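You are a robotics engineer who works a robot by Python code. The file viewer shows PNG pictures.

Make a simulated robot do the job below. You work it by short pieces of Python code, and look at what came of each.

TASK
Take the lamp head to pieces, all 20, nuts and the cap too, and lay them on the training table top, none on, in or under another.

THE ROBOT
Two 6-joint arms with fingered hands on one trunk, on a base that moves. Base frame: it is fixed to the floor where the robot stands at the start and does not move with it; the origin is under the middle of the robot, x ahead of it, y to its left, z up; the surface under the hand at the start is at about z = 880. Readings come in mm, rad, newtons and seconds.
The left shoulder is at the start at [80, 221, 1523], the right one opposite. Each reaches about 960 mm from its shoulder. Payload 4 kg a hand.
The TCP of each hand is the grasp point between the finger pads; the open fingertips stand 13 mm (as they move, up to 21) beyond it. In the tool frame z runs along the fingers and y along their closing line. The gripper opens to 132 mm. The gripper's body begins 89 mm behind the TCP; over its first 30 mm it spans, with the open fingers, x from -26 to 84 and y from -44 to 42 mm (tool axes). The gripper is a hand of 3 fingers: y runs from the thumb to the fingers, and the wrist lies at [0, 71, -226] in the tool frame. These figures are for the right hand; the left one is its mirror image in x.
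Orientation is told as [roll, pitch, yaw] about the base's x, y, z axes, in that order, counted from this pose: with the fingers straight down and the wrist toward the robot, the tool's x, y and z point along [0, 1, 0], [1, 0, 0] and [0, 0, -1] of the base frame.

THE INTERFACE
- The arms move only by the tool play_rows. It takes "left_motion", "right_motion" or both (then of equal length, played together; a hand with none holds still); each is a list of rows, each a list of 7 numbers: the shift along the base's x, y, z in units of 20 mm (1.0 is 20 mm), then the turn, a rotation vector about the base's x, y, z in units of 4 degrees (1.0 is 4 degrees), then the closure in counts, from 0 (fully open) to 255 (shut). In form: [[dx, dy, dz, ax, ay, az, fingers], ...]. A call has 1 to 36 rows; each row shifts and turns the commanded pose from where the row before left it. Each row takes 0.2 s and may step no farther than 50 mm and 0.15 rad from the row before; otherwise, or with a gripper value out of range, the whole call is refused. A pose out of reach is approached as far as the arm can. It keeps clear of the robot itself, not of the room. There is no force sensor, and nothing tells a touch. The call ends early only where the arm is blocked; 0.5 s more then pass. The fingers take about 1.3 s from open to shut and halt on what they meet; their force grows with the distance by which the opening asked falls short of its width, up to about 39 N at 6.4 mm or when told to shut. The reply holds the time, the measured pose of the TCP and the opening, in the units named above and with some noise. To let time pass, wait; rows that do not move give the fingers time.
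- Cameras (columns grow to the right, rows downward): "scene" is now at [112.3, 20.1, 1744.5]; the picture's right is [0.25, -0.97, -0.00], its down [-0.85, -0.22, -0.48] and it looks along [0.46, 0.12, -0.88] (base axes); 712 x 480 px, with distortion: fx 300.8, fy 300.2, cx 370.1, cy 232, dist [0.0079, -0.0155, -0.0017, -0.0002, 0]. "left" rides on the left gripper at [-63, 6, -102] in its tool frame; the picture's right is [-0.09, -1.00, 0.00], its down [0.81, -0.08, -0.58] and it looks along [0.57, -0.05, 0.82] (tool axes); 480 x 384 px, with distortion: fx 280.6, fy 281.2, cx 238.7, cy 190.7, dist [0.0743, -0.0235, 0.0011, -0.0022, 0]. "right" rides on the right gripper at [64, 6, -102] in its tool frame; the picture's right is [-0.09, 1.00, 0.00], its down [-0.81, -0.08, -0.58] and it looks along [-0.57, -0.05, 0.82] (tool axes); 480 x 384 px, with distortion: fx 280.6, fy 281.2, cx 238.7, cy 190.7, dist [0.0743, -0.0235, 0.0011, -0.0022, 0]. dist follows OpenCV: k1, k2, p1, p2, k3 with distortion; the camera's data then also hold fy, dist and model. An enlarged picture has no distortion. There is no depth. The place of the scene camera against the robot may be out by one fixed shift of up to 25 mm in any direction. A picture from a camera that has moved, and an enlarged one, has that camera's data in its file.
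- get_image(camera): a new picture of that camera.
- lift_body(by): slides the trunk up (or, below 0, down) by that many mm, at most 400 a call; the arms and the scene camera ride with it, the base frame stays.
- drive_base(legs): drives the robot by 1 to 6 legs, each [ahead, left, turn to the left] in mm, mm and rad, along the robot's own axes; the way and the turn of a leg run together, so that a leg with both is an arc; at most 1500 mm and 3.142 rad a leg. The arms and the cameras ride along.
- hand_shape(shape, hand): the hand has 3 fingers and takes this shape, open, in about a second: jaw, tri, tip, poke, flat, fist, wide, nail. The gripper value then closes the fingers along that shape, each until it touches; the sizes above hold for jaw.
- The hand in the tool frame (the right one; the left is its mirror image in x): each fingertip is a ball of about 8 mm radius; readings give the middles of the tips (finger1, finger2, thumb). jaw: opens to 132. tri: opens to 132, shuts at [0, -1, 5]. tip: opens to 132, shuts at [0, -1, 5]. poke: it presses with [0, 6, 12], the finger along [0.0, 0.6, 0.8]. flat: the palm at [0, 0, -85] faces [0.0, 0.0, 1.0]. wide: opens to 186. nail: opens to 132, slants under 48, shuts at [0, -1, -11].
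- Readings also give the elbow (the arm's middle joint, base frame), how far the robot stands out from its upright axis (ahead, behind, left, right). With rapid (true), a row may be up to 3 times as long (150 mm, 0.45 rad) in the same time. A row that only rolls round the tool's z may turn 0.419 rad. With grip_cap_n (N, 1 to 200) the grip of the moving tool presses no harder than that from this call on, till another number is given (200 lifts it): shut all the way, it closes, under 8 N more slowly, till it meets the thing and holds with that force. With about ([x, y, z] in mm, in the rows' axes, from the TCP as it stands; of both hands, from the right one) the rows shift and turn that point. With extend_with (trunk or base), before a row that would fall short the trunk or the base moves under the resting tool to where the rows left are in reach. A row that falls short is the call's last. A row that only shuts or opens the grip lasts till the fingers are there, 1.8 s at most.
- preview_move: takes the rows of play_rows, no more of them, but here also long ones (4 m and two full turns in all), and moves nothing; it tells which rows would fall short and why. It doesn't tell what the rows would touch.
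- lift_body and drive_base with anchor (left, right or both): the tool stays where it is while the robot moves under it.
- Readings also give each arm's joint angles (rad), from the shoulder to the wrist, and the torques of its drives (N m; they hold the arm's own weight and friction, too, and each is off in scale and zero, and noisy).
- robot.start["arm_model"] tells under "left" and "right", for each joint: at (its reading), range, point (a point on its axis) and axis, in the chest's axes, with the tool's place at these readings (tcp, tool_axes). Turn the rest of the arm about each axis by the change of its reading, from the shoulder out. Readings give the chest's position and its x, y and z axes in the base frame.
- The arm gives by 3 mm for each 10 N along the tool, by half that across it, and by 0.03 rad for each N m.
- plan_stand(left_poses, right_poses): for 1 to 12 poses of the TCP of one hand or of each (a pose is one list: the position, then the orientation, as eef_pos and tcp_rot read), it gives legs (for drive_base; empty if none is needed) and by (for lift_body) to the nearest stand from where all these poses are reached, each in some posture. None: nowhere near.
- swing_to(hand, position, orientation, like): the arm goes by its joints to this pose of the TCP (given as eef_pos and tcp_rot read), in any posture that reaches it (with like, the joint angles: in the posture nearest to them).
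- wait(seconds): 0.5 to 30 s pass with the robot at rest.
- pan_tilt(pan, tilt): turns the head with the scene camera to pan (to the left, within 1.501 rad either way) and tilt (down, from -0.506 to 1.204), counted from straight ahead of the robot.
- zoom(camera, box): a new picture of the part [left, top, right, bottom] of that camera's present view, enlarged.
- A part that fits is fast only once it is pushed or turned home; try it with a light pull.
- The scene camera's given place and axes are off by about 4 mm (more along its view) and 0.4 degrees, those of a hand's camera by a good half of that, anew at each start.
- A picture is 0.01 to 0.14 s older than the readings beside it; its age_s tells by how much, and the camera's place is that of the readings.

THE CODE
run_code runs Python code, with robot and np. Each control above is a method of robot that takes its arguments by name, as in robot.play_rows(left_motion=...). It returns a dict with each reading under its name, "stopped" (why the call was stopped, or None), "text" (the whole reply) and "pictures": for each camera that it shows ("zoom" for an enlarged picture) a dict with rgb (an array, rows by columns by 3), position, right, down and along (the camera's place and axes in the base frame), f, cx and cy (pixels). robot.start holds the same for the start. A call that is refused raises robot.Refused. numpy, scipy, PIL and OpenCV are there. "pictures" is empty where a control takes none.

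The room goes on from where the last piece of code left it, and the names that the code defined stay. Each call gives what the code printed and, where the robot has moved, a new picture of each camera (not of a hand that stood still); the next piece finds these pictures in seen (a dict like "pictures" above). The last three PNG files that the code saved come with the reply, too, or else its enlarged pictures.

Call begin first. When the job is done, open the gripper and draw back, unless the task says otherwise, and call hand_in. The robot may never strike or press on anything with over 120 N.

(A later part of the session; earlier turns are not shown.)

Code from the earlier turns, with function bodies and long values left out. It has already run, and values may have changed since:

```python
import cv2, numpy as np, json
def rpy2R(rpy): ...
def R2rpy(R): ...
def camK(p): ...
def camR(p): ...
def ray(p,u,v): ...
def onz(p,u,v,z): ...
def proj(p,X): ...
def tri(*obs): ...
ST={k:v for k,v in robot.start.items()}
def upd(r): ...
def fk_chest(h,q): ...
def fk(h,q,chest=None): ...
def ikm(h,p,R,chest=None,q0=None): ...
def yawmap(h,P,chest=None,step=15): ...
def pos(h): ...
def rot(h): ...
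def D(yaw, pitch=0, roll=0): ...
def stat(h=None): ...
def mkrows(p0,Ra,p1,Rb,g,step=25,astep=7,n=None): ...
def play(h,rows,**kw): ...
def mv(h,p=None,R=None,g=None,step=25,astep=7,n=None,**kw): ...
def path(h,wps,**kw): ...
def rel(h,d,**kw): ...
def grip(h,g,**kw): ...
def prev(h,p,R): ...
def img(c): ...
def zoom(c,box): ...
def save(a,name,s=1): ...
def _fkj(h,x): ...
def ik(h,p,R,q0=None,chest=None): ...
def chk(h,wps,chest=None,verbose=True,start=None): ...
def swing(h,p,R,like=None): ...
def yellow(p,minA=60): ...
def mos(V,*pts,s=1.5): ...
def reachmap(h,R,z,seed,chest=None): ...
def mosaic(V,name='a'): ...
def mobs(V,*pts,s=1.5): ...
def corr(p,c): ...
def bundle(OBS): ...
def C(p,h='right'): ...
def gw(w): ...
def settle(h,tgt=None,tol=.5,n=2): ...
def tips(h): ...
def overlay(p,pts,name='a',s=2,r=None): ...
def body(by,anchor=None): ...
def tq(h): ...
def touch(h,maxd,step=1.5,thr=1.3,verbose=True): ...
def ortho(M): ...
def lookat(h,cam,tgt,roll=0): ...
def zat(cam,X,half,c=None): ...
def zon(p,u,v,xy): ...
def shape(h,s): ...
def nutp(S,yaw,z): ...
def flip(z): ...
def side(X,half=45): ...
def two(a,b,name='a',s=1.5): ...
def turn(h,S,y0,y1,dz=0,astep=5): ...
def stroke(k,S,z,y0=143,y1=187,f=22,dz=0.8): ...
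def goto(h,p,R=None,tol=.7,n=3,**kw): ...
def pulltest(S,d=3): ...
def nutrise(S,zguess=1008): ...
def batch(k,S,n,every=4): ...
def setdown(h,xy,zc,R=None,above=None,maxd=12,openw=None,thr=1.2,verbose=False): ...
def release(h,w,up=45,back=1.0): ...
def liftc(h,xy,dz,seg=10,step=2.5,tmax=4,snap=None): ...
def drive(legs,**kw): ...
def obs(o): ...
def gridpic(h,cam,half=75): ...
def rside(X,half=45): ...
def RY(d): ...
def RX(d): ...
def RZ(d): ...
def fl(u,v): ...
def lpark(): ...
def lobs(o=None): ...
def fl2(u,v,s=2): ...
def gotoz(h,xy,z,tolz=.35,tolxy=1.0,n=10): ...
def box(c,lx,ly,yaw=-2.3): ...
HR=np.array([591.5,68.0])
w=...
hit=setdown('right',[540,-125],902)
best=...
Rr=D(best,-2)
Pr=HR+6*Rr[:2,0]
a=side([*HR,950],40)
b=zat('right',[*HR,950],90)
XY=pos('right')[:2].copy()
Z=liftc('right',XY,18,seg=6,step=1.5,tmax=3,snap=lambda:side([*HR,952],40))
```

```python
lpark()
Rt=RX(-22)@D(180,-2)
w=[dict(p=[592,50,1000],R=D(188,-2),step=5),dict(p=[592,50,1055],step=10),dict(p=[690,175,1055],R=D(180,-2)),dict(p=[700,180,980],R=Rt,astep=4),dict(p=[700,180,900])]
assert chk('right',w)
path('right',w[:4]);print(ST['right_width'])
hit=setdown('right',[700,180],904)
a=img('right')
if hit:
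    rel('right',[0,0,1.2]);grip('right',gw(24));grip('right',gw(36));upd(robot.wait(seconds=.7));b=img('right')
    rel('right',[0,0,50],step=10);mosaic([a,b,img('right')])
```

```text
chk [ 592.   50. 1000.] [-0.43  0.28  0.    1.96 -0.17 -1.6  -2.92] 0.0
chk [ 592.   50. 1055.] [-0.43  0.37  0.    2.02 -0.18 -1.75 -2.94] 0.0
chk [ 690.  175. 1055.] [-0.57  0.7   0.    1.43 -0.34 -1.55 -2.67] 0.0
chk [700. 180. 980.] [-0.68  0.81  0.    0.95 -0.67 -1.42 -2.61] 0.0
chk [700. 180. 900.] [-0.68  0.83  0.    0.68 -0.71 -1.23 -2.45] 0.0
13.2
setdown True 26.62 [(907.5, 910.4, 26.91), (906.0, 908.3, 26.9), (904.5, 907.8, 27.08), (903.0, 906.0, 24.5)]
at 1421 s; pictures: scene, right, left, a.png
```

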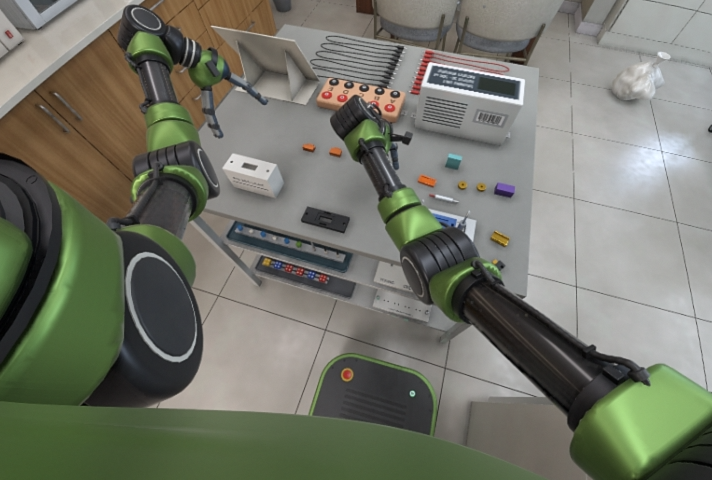

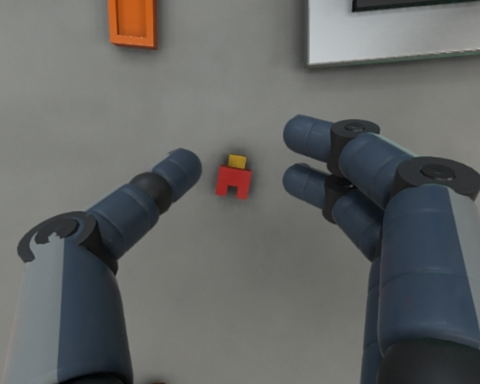

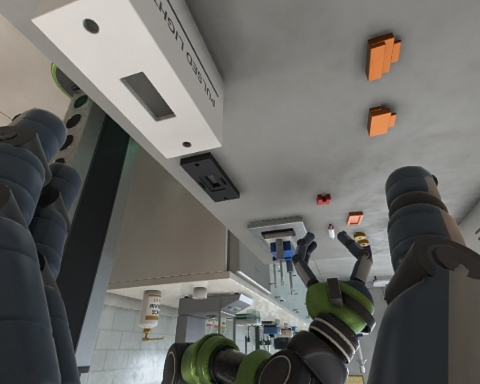

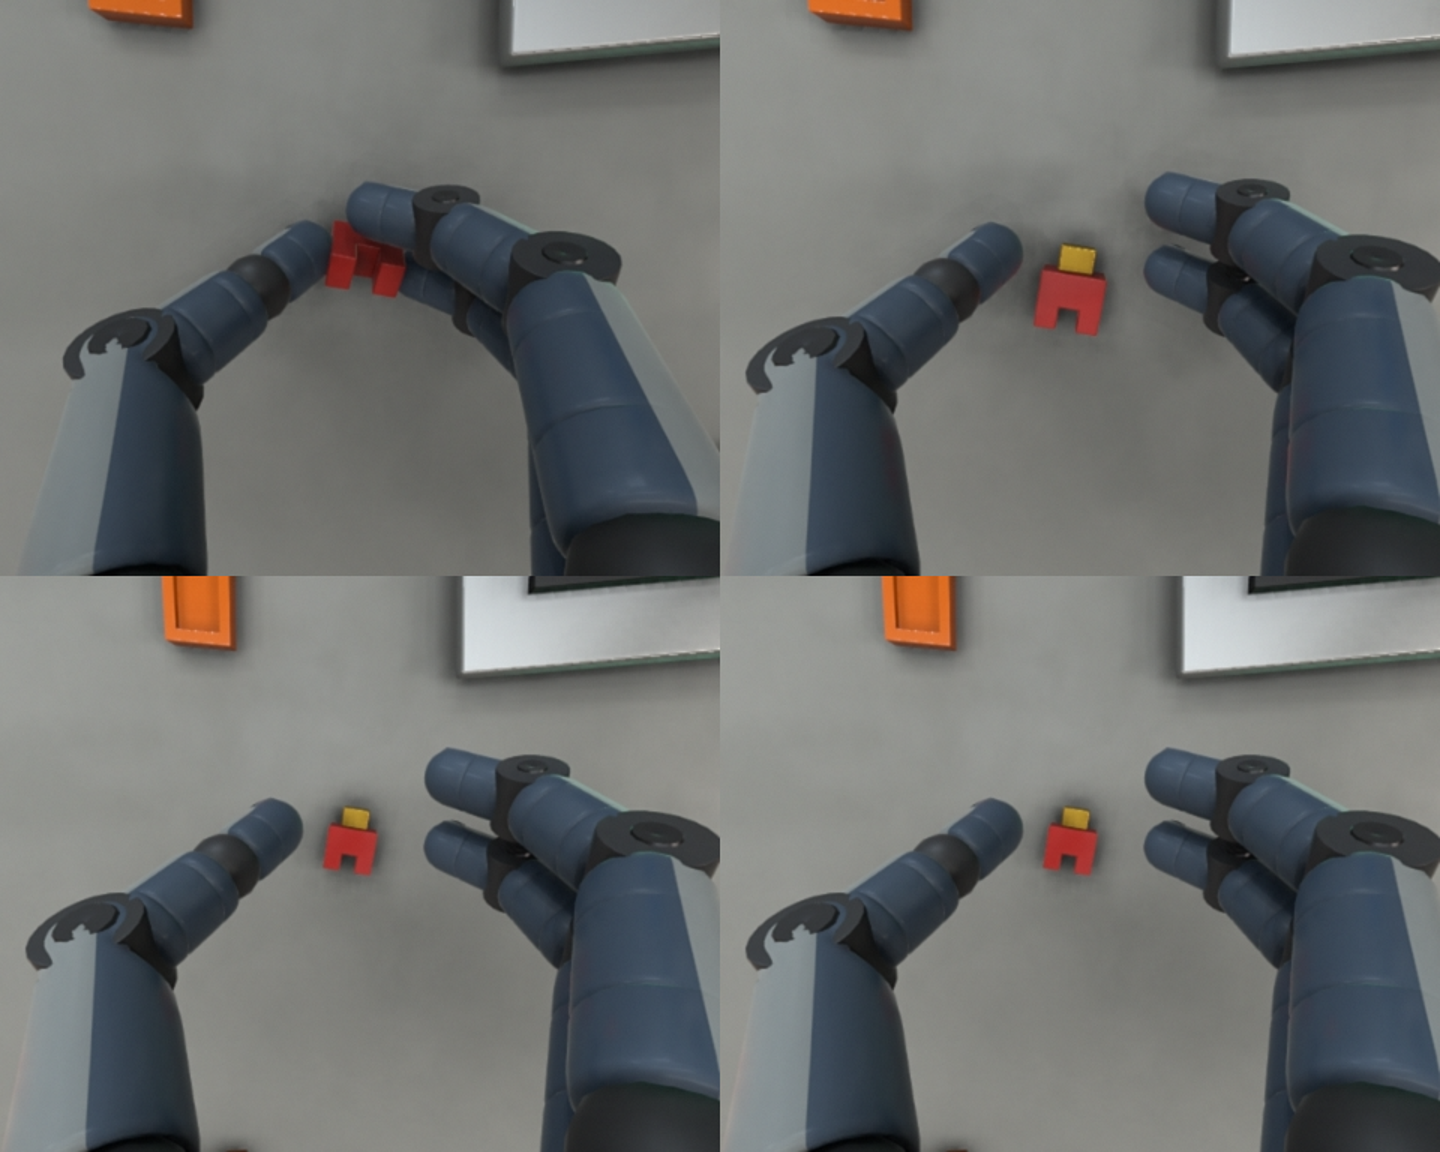

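```python
RP=D(178,-2.5);SL=np.array([592.2,89.6]);SR=np.array([587.8,-20.5])
def spp(S,R): return np.array(S)-3.0*R[:2,1]
path('right',[dict(p=[690,170,1045],R=RP,astep=5,g=gw(26)),dict(p=[*spp(SL,RP),1045])])
lobs();grip('right',gw(26))
print(goto('right',[*spp(SL,RP),1030]));t=C(zat('right',[*SL,990],100));a=overlay(t,[[*SL,1011],[*SL,958.5]],None,1)
print(goto('right',[*spp(SL,RP),955],step=8));b=zat('right',[*SL,955],90);c=side([*SL,950],45)
mosaic([dict(rgb=a),b,c])
```

```text
[0.3 0.2 0.3]
[1.2 0.3 0.4]
at 1438 s; pictures: scene, right, left, a.png
```

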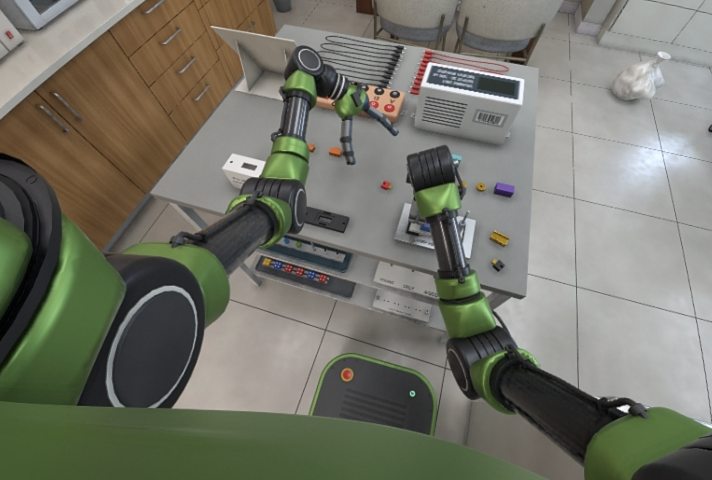

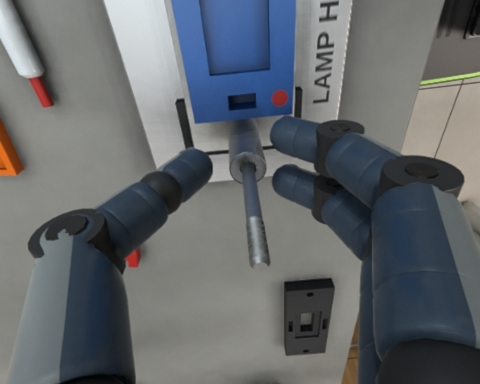

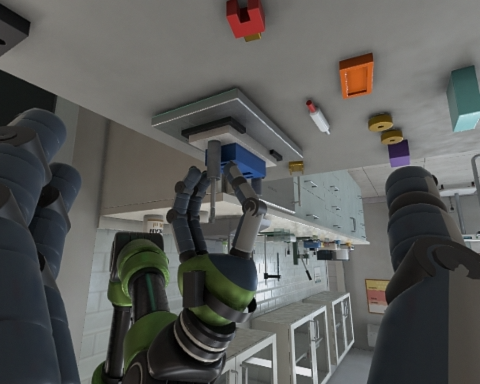

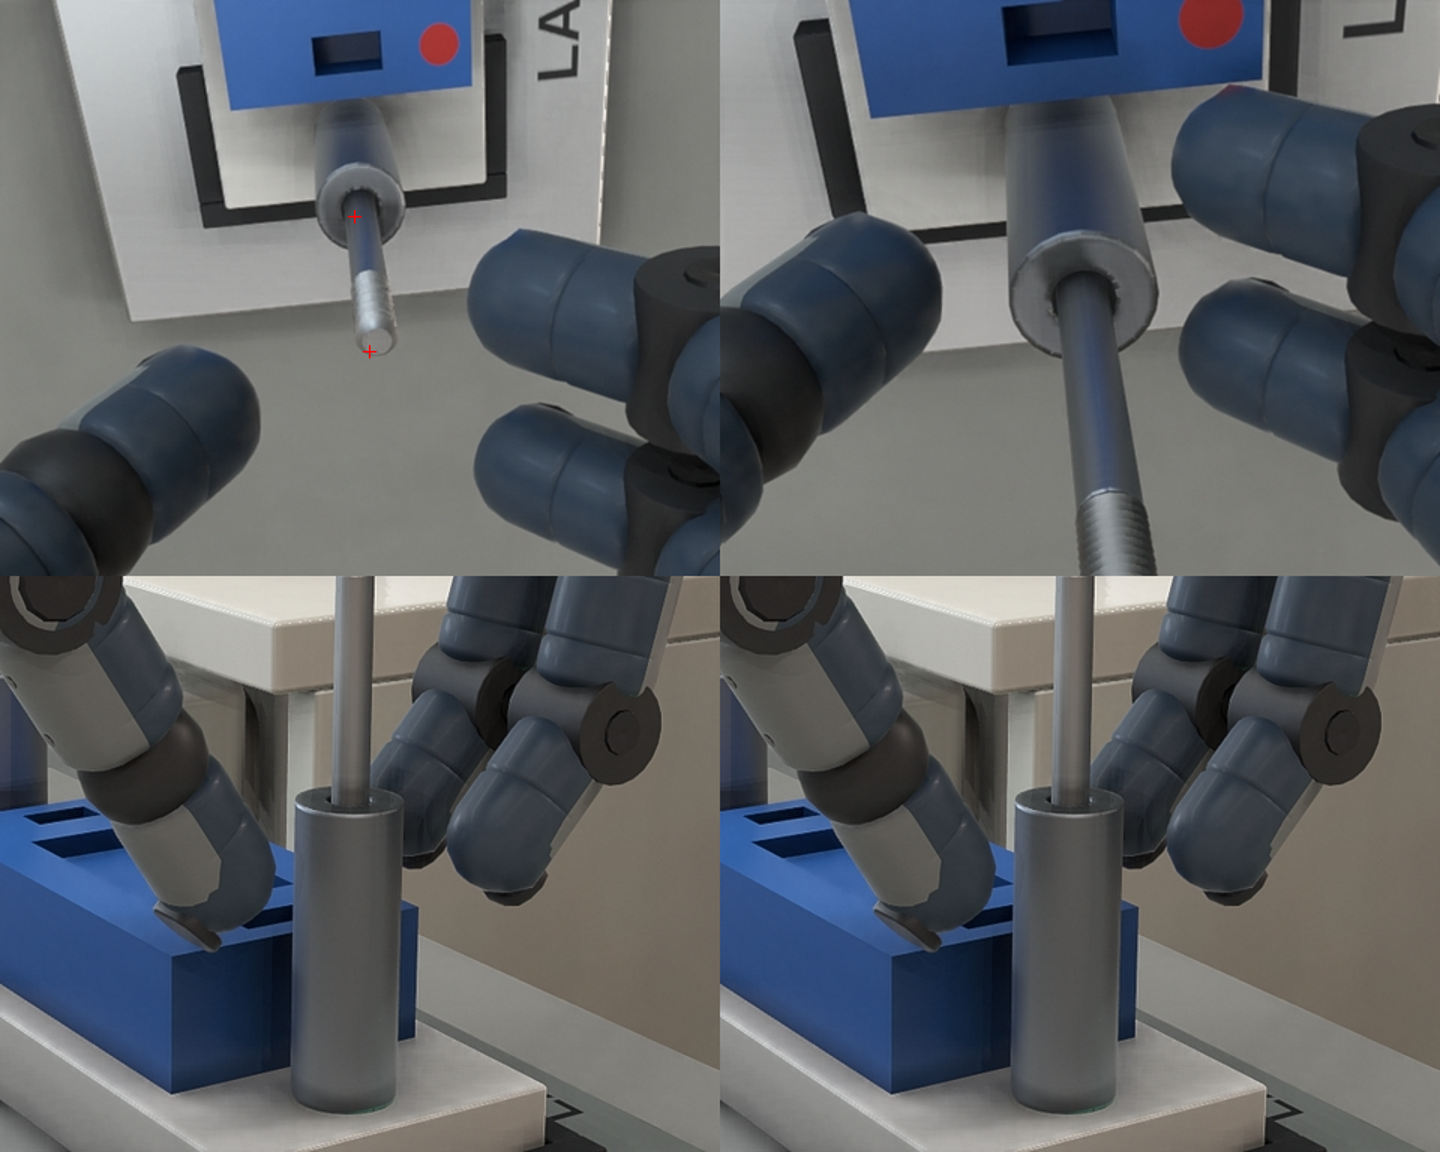

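```python
SL=np.array([591.5,88.7]);print(gotoz('right',spp(SL,RP),954.5,tolz=1.2,tolxy=.8,n=4))
grip('right',255,grip_cap_n=4);upd(robot.wait(seconds=1.2));stat('right');print(ST['right_fingertips'],tq('right'))
b=zat('right',[*SL,955],90)
XY=pos('right')[:2].copy()
Z=liftc('right',XY,30,seg=10,step=2,tmax=3,snap=lambda:side([*SL,955],60))
mosaic([b,Z[0],Z[-1],zat('right',[*SL,985],90)])
```

```text
[ 0.5 -0.6 -0.1]
right [593.9  89.1 954.6] [ -0.2  -2.8 178. ] w 5.9 q [-0.53  0.28  0.    1.83 -0.33 -1.53 -2.66] cmd-err [-0.7  0.3  3.5] t 1441.2
[[12.1, 9.0, 5.3], [-12.3, 11.5, 5.0], [0.2, -13.4, 3.9]] [-0.03 17.89 -2.36  6.52  0.05  0.67 -0.02]
[595.1  89.2 962.9] tq 18.56 w 5.1
[594.6  88.9 974.4] tq 18.8 w 8.1
[593.1  88.8 986. ] tq 18.31 w 8.5
at 1447 s; pictures: scene, right, a.png
```

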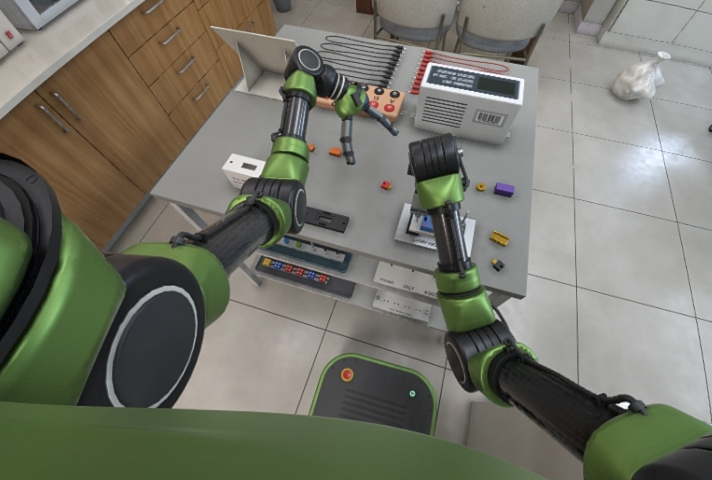

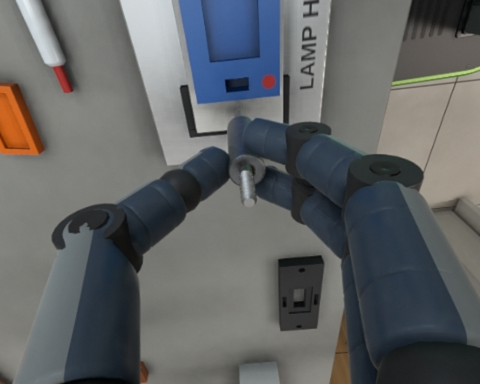

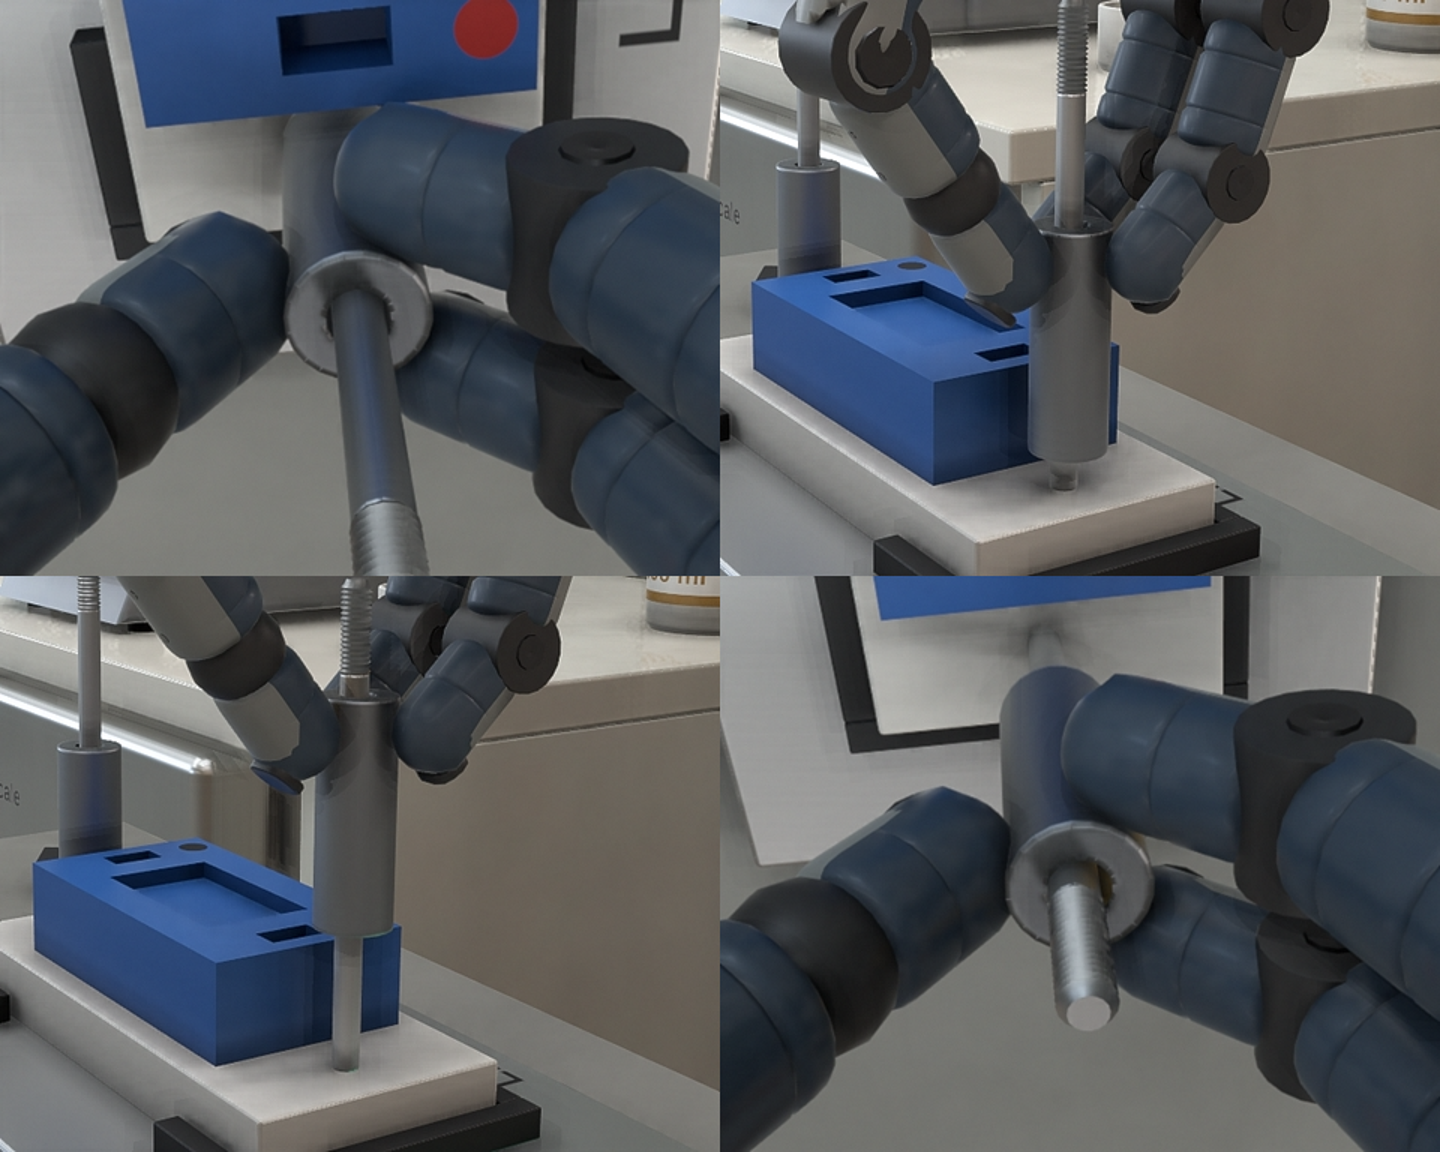

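```python
Z=liftc('right',XY+[.4,-.2],80,seg=10,step=2.5,tmax=3,snap=lambda:side([*SL,990],75))
mosaic([Z[2],Z[5],Z[-1],zat('right',[*SL,1050],90)])
```

```text
[593.9  88.8 995.5] tq 18.63 w 7.4
[ 592.9   88.6 1005.8] tq 18.1 w 7.3
[ 594.2   87.9 1016. ] tq 19.2 w 7.3
[ 593.8   88.6 1025.4] tq 19.06 w 7.3
[ 595.4   89.6 1036.4] tq 19.42 w 7.3
[ 593.6   89.2 1044.6] tq 19.41 w 7.3
[ 594.2   89.8 1054.6] tq 19.51 w 7.3
[ 594.8   89.9 1065. ] tq 19.52 w 7.3
at 1462 s; pictures: scene, right, a.png
```

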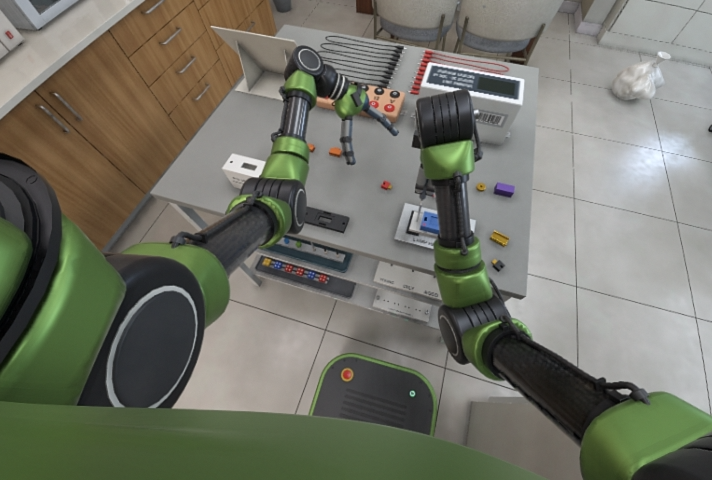

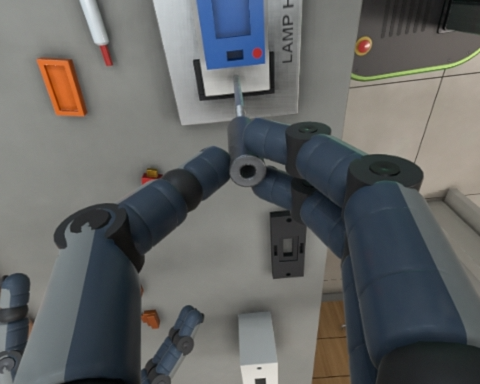

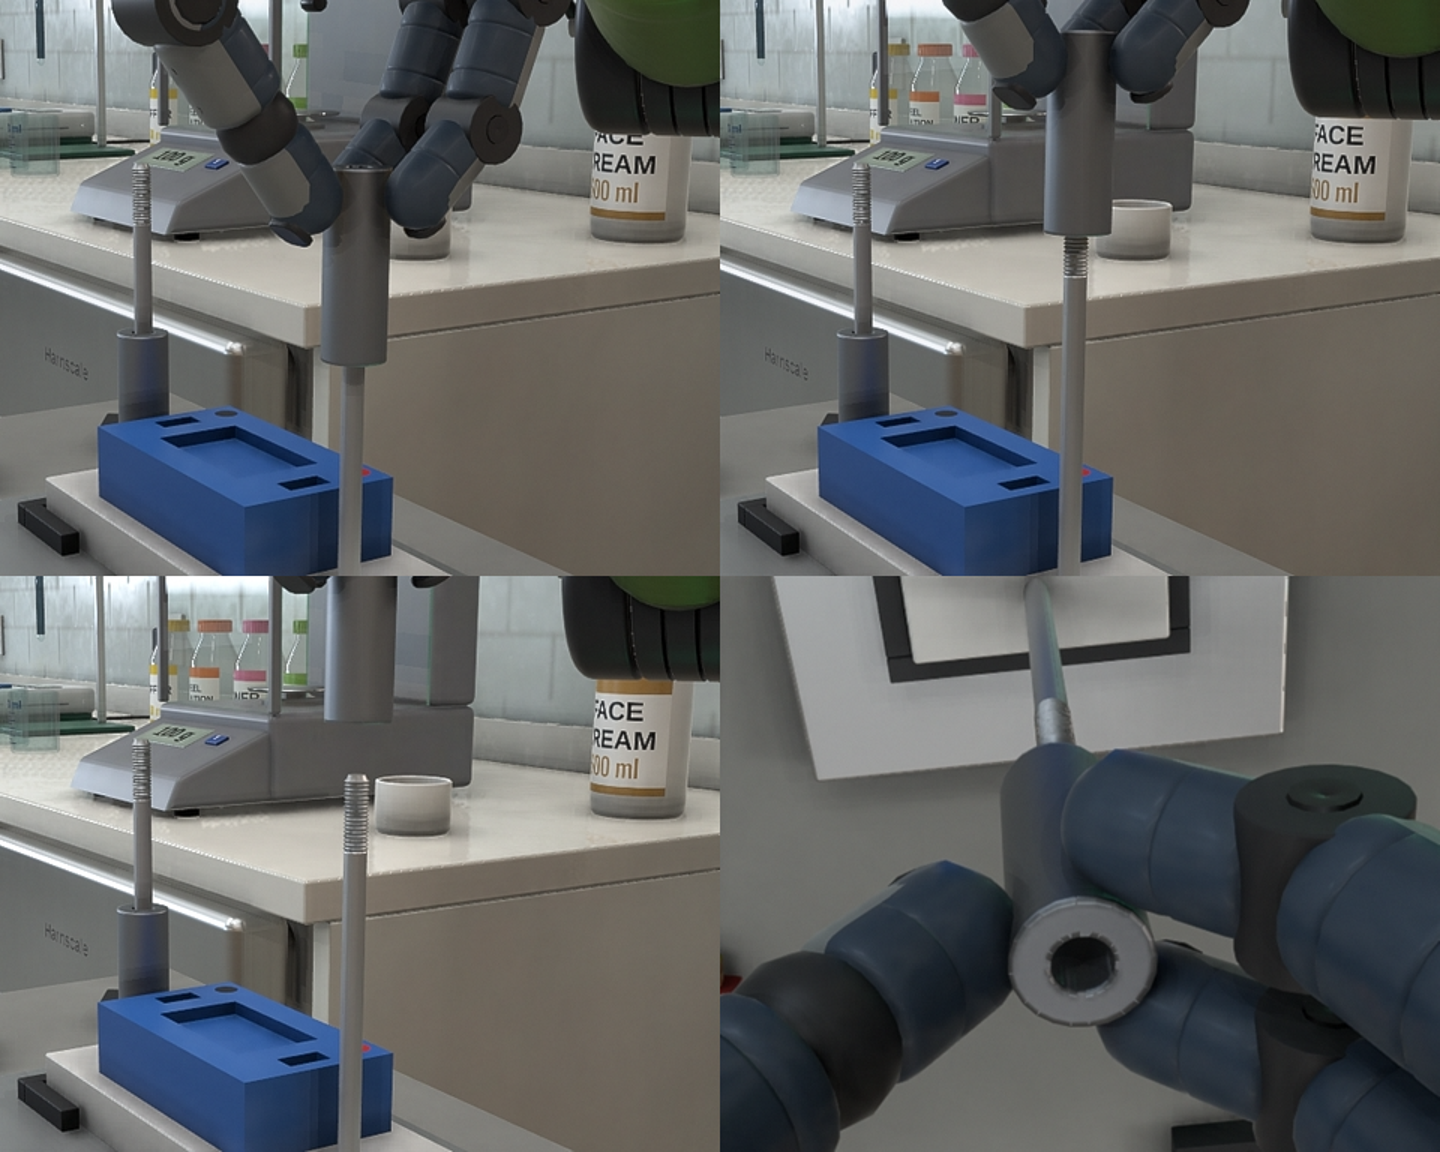

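```python
path('right',[dict(p=[660,70,1070]),dict(p=[760,-30,1060],R=D(170,-2.5))])
hit=setdown('right',[835,-65],923,D(168,-2.5))
if hit:
    rel('right',[0,0,1.5]);grip('right',gw(16));grip('right',gw(30));upd(robot.wait(seconds=.6));a=side([835,-65,905],60)
    rel('right',[0,0,50],step=8);b=img('right')
    RP2=D(172,-2.5);SR=np.array([587.2,-21.3])
    path('right',[dict(p=[800,-50,1045],g=gw(26)),dict(p=[*spp(SR,RP2),1045],R=RP2)]);grip('right',gw(26))
    print(goto('right',[*spp(SR,RP2),1030]));t=C(zat('right',[*SR,990],100));c=overlay(t,[[*SR,1011],[*SR,958.5]],None,1)
    mosaic([a,b,dict(rgb=c)]);stat('right')
```

```text
setdown True 27.09 [(926.5, 930.4, 26.97), (925.0, 928.5, 27.35), (923.5, 926.0, 27.29), (922.0, 925.5, 26.98), (920.5, 924.9, 27.01), (919.0, 924.6, 25.79)]
[0.17 0.78 0.8 ]
right [ 590.   -22.5 1029.2] [ -0.1  -2.7 171.8] w 25.6 q [-0.32  0.28  0.    2.09 -0.27 -1.75 -2.82] cmd-err [-0.5 -0.4  1.7] t 1489.3
at 1489 s; pictures: scene, right, a.png
```

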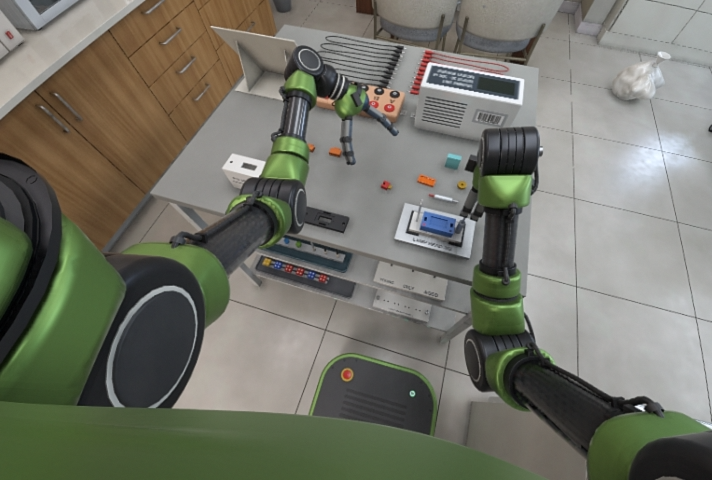

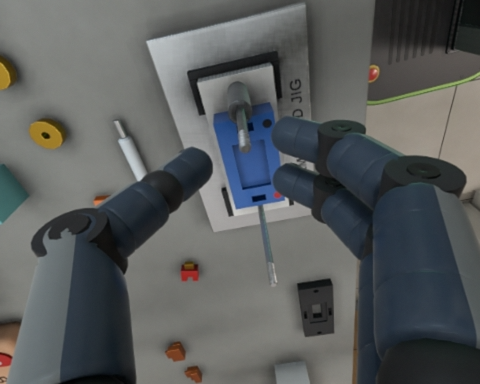

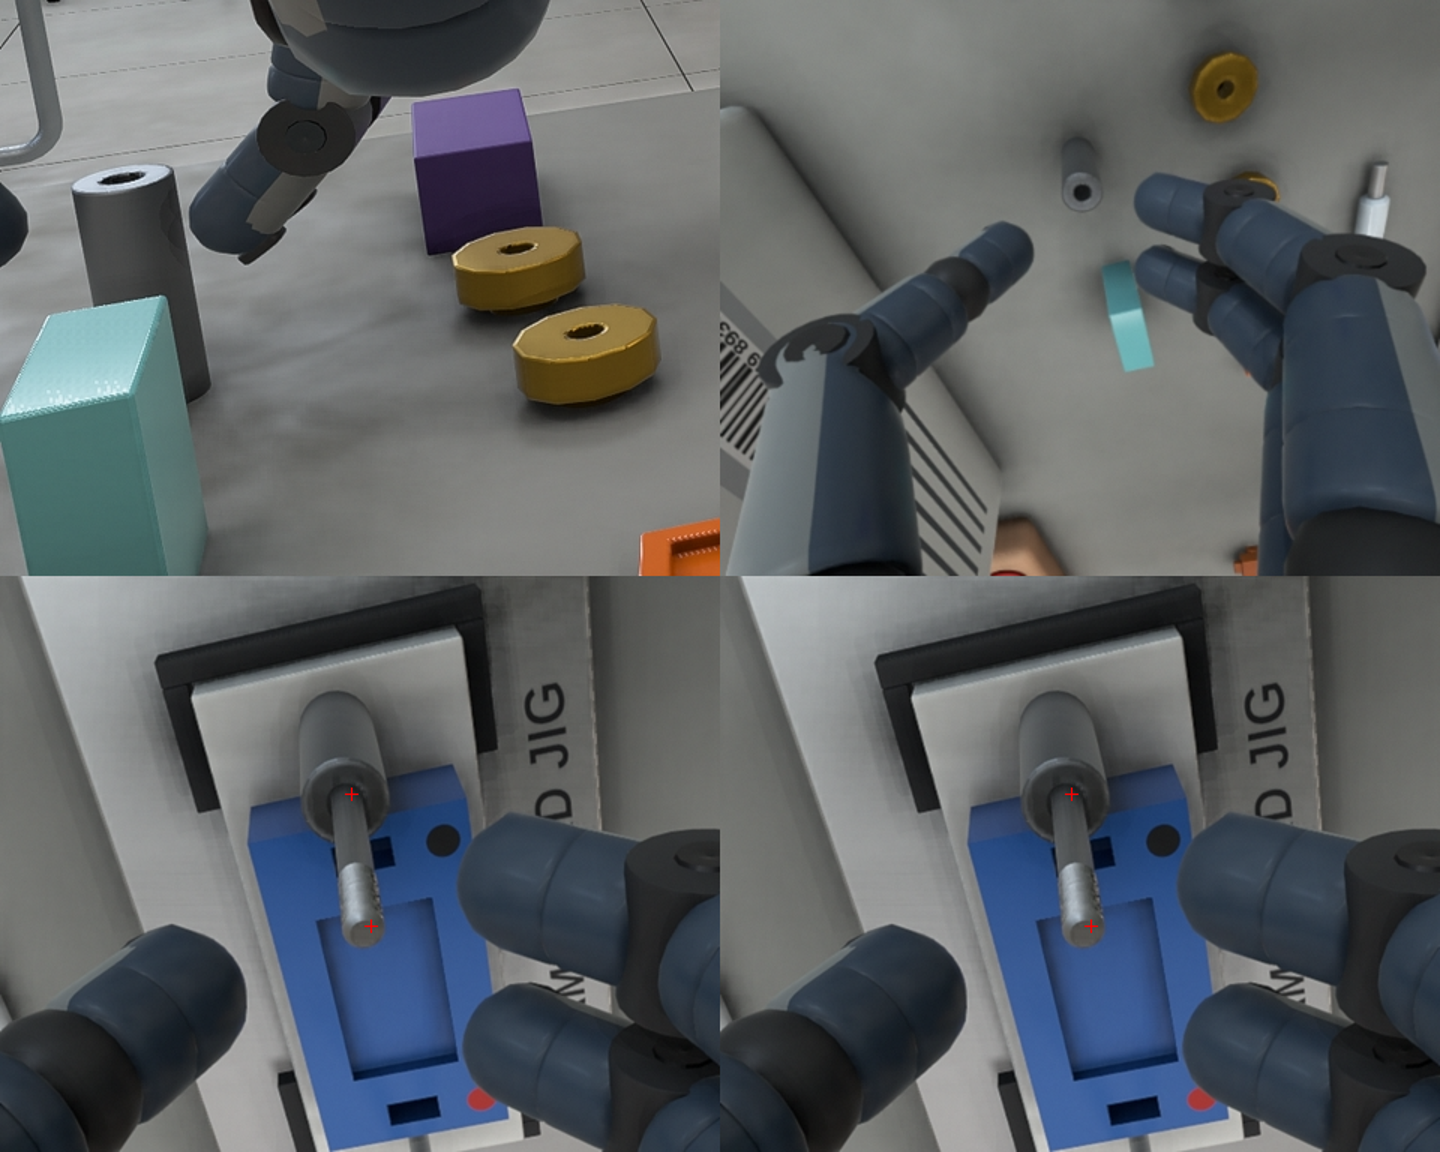

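```python
s=onz(t,(363+.5)/1.5-.5,(932-576+.5)/1.5-.5,1011);print(s);SR=s[:2]
print(goto('right',[*spp(SR,RP2),955],step=8));print(gotoz('right',spp(SR,RP2),954.5,tolz=1.2,tolxy=.8,n=3))
grip('right',255,grip_cap_n=4);upd(robot.wait(seconds=1.2));stat('right');print(ST['right_fingertips'],tq('right'))
b=zat('right',[*SR,955],90)
XY=pos('right')[:2].copy()
Z=liftc('right',XY,112,seg=10,step=2.5,tmax=3.5,snap=lambda:side([*SR,985],70))
mosaic([b,Z[min(2,len(Z)-1)],Z[min(7,len(Z)-1)],Z[-1]])
```

```text
[ 588.36  -20.61 1011.  ]
[0.33 0.38 1.1 ]
[0.33 0.38 0.6 ]
right [591.2 -21.4 953.8] [ -0.1  -2.7 171.8] w 6.3 q [-0.32  0.17  0.    1.98 -0.27 -1.54 -2.76] cmd-err [-0.3 -0.3  3.1] t 1498.2
[[11.9, 11.8, 4.9], [-11.3, 10.9, 5.6], [-0.3, -10.8, 4.3]] [ 0.22 15.15 -2.25  6.55  0.02  0.5  -0.08]
[591.3 -21.7 964.2] tq 15.79 w 5.9
[592.4 -21.1 973.2] tq 16.05 w 6.0
[590.6 -22.3 981.3] tq 16.06 w 6.0
[589.2 -20.8 991.7] tq 15.59 w 5.1
[592.6 -22.  999.6] tq 16.99 w 5.9
[ 591.1  -21.1 1009.7] tq 16.61 w 5.9
[ 591.7  -20.4 1019. ] tq 16.84 w 5.9
[ 590.3  -22.5 1026.6] tq 16.66 w 5.9
[ 591.6  -20.9 1037.9] tq 17.26 w 5.9
[ 587.8  -22.1 1046.1] tq 17.04 w 6.0
[ 592.6  -21.6 1055.4] tq 17.65 w 6.0
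[ 591.   -21.2 1065.2] tq 17.61 w 6.0
at 1518 s; pictures: scene, right, a.png
```

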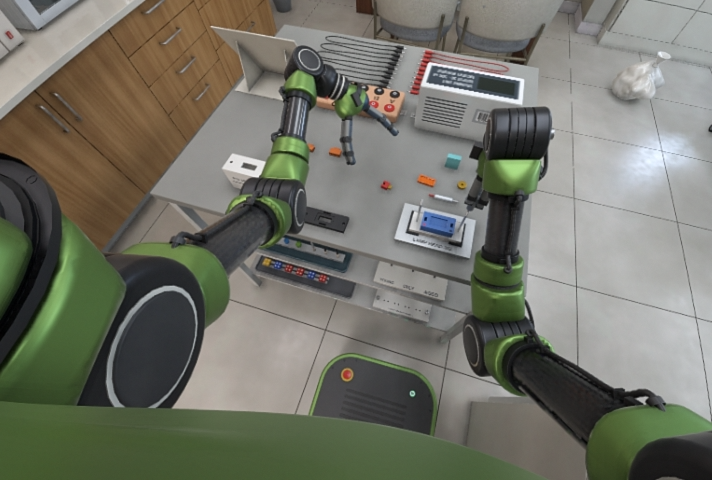

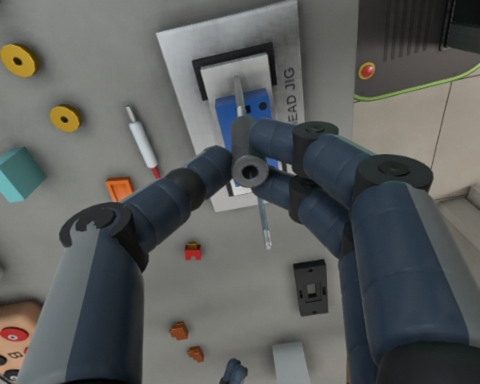

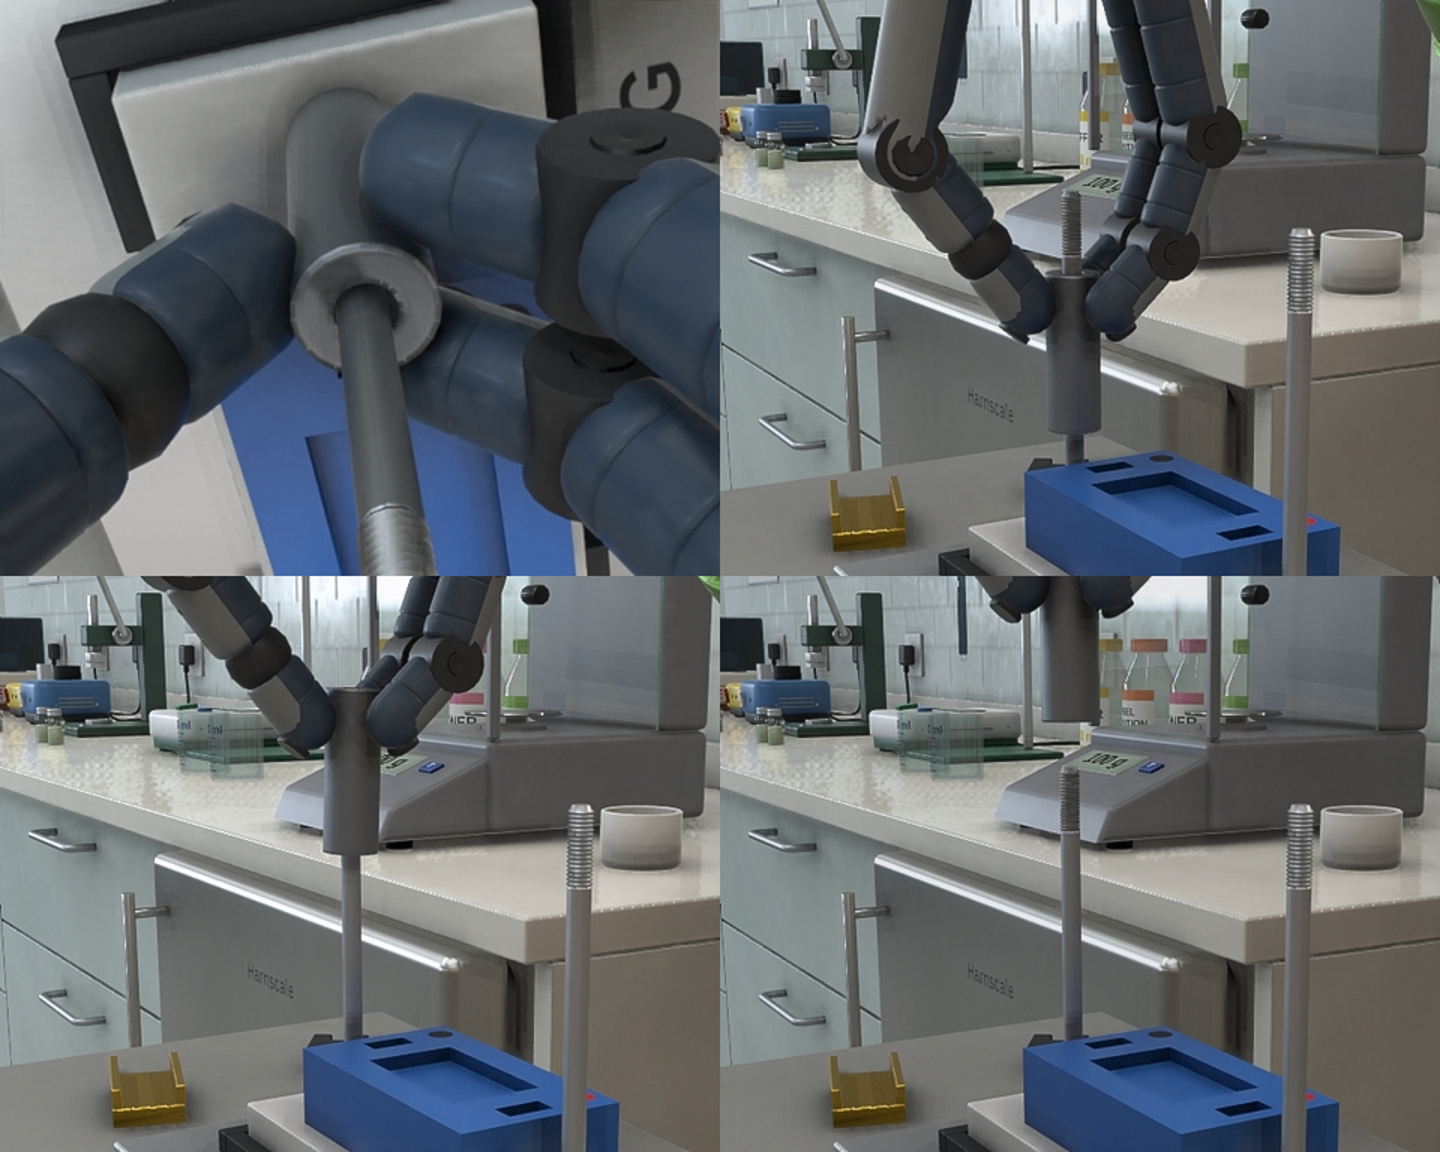

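```python
path('right',[dict(p=[660,-50,1070],R=D(168,-2.5)),dict(p=[760,-110,1060],R=D(163,-2.5))])
hit=setdown('right',[845,-135],921.5,D(162,-2.5))
if hit:
    rel('right',[0,0,1.5]);grip('right',gw(16));grip('right',gw(30));upd(robot.wait(seconds=.6))
    rel('right',[0,0,50],step=8);b=img('right')
    RP=D(177.7,-1.2);BC=np.array([590.1,34.2])
    path('right',[dict(p=[800,-110,1045],g=gw(60)),dict(p=[*BC,1045],R=RP)]);grip('right',gw(60))
    print(goto('right',[*BC,1000],step=10));t=C(zat('right',[*BC,930],110));c=overlay(t,box([*BC,934.5],45.5,84),None,1)
    two(b,dict(rgb=c));stat('right')
```

```text
setdown True 27.6 [(925.0, 926.5, 27.21), (923.5, 926.3, 27.49), (922.0, 923.6, 27.26), (920.5, 924.3, 27.47), (919.0, 922.5, 27.31), (917.5, 922.0, 25.41)]
[0.1 0.2 0.5]
right [590.   34.  999.5] [  0.   -1.1 177.7] w 59.2 q [-0.44  0.25  0.    2.01 -0.29 -1.63 -2.78] cmd-err [-2.3 -0.6  2.1] t 1545.1
at 1545 s; pictures: scene, right, a.png
```

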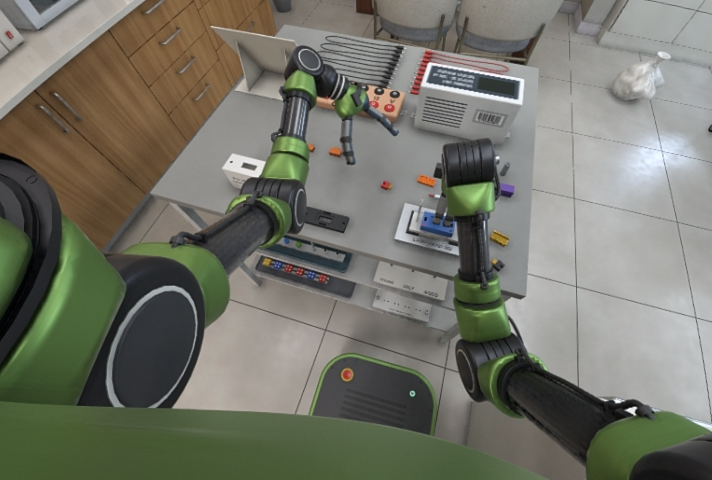

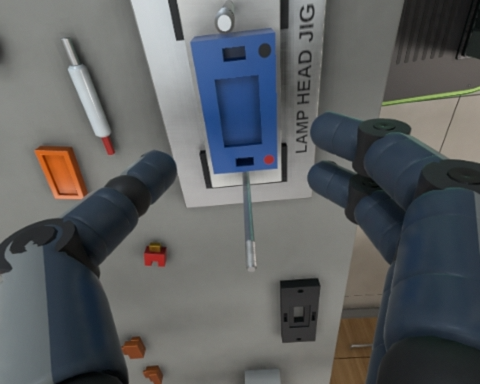

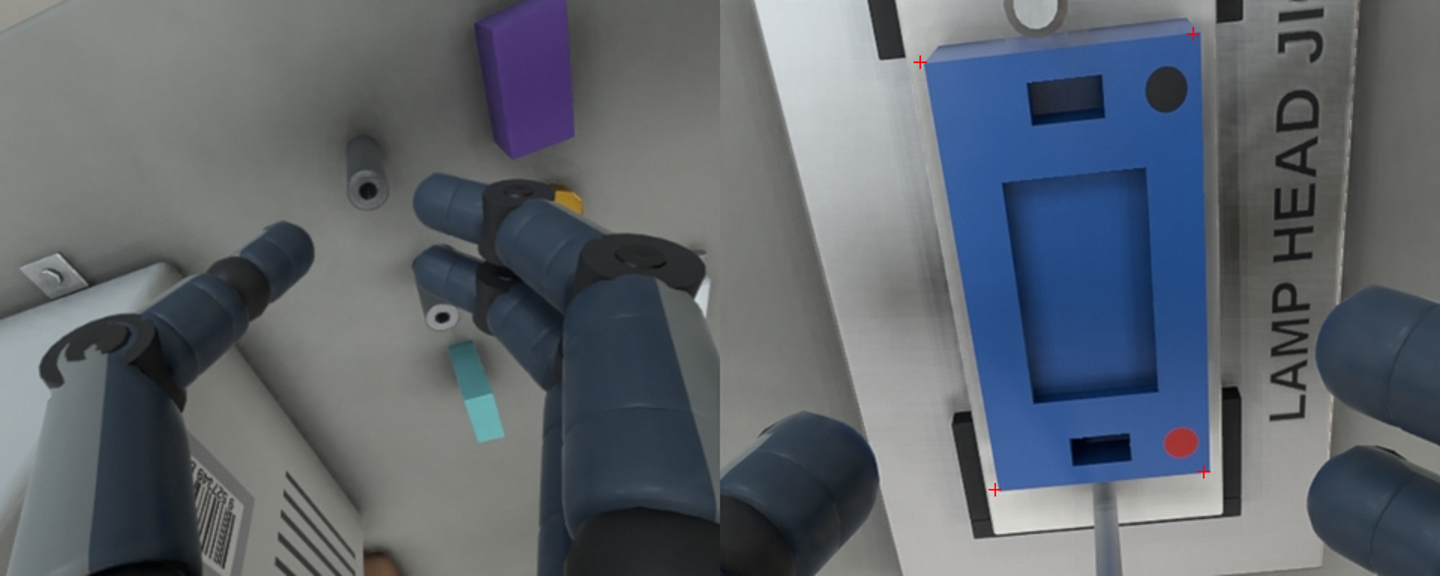

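```python
BC=np.array([589.6,34.2])
print(goto('right',[*BC,950],step=8));a=side([*BC,985],75)
print(goto('right',[*BC,932.5],step=4))
grip('right',255,grip_cap_n=10);upd(robot.wait(seconds=.8));stat('right');print(ST['right_fingertips'],tq('right'))
b=side([*BC,975],90)
XY=pos('right')[:2].copy()
Z=liftc('right',XY,12,seg=6,step=1.5,tmax=3,snap=lambda:side([*BC,925],50))
mosaic([a,b]+Z)
```

```text
[-0.7 -1.4  0.6]
[ 1.2 -1.2  0.2]
right [588.9  35.7 932.3] [  0.   -1.  177.6] w 41.8 q [-0.44  0.17  0.    1.9  -0.29 -1.45 -2.72] cmd-err [-2.5 -0.5  1.5] t 1558.0
[[12.0, 28.0, 5.1], [-12.4, 27.8, 4.3], [-0.1, -30.0, 3.8]] [ 0.07 15.54 -2.31  6.86  0.04  0.53 -0.04]
[588.2  34.2 938. ] tq 16.82 w 41.1
[589.8  34.9 945.5] tq 16.5 w 41.1
at 1562 s; pictures: scene, right, a.png
```

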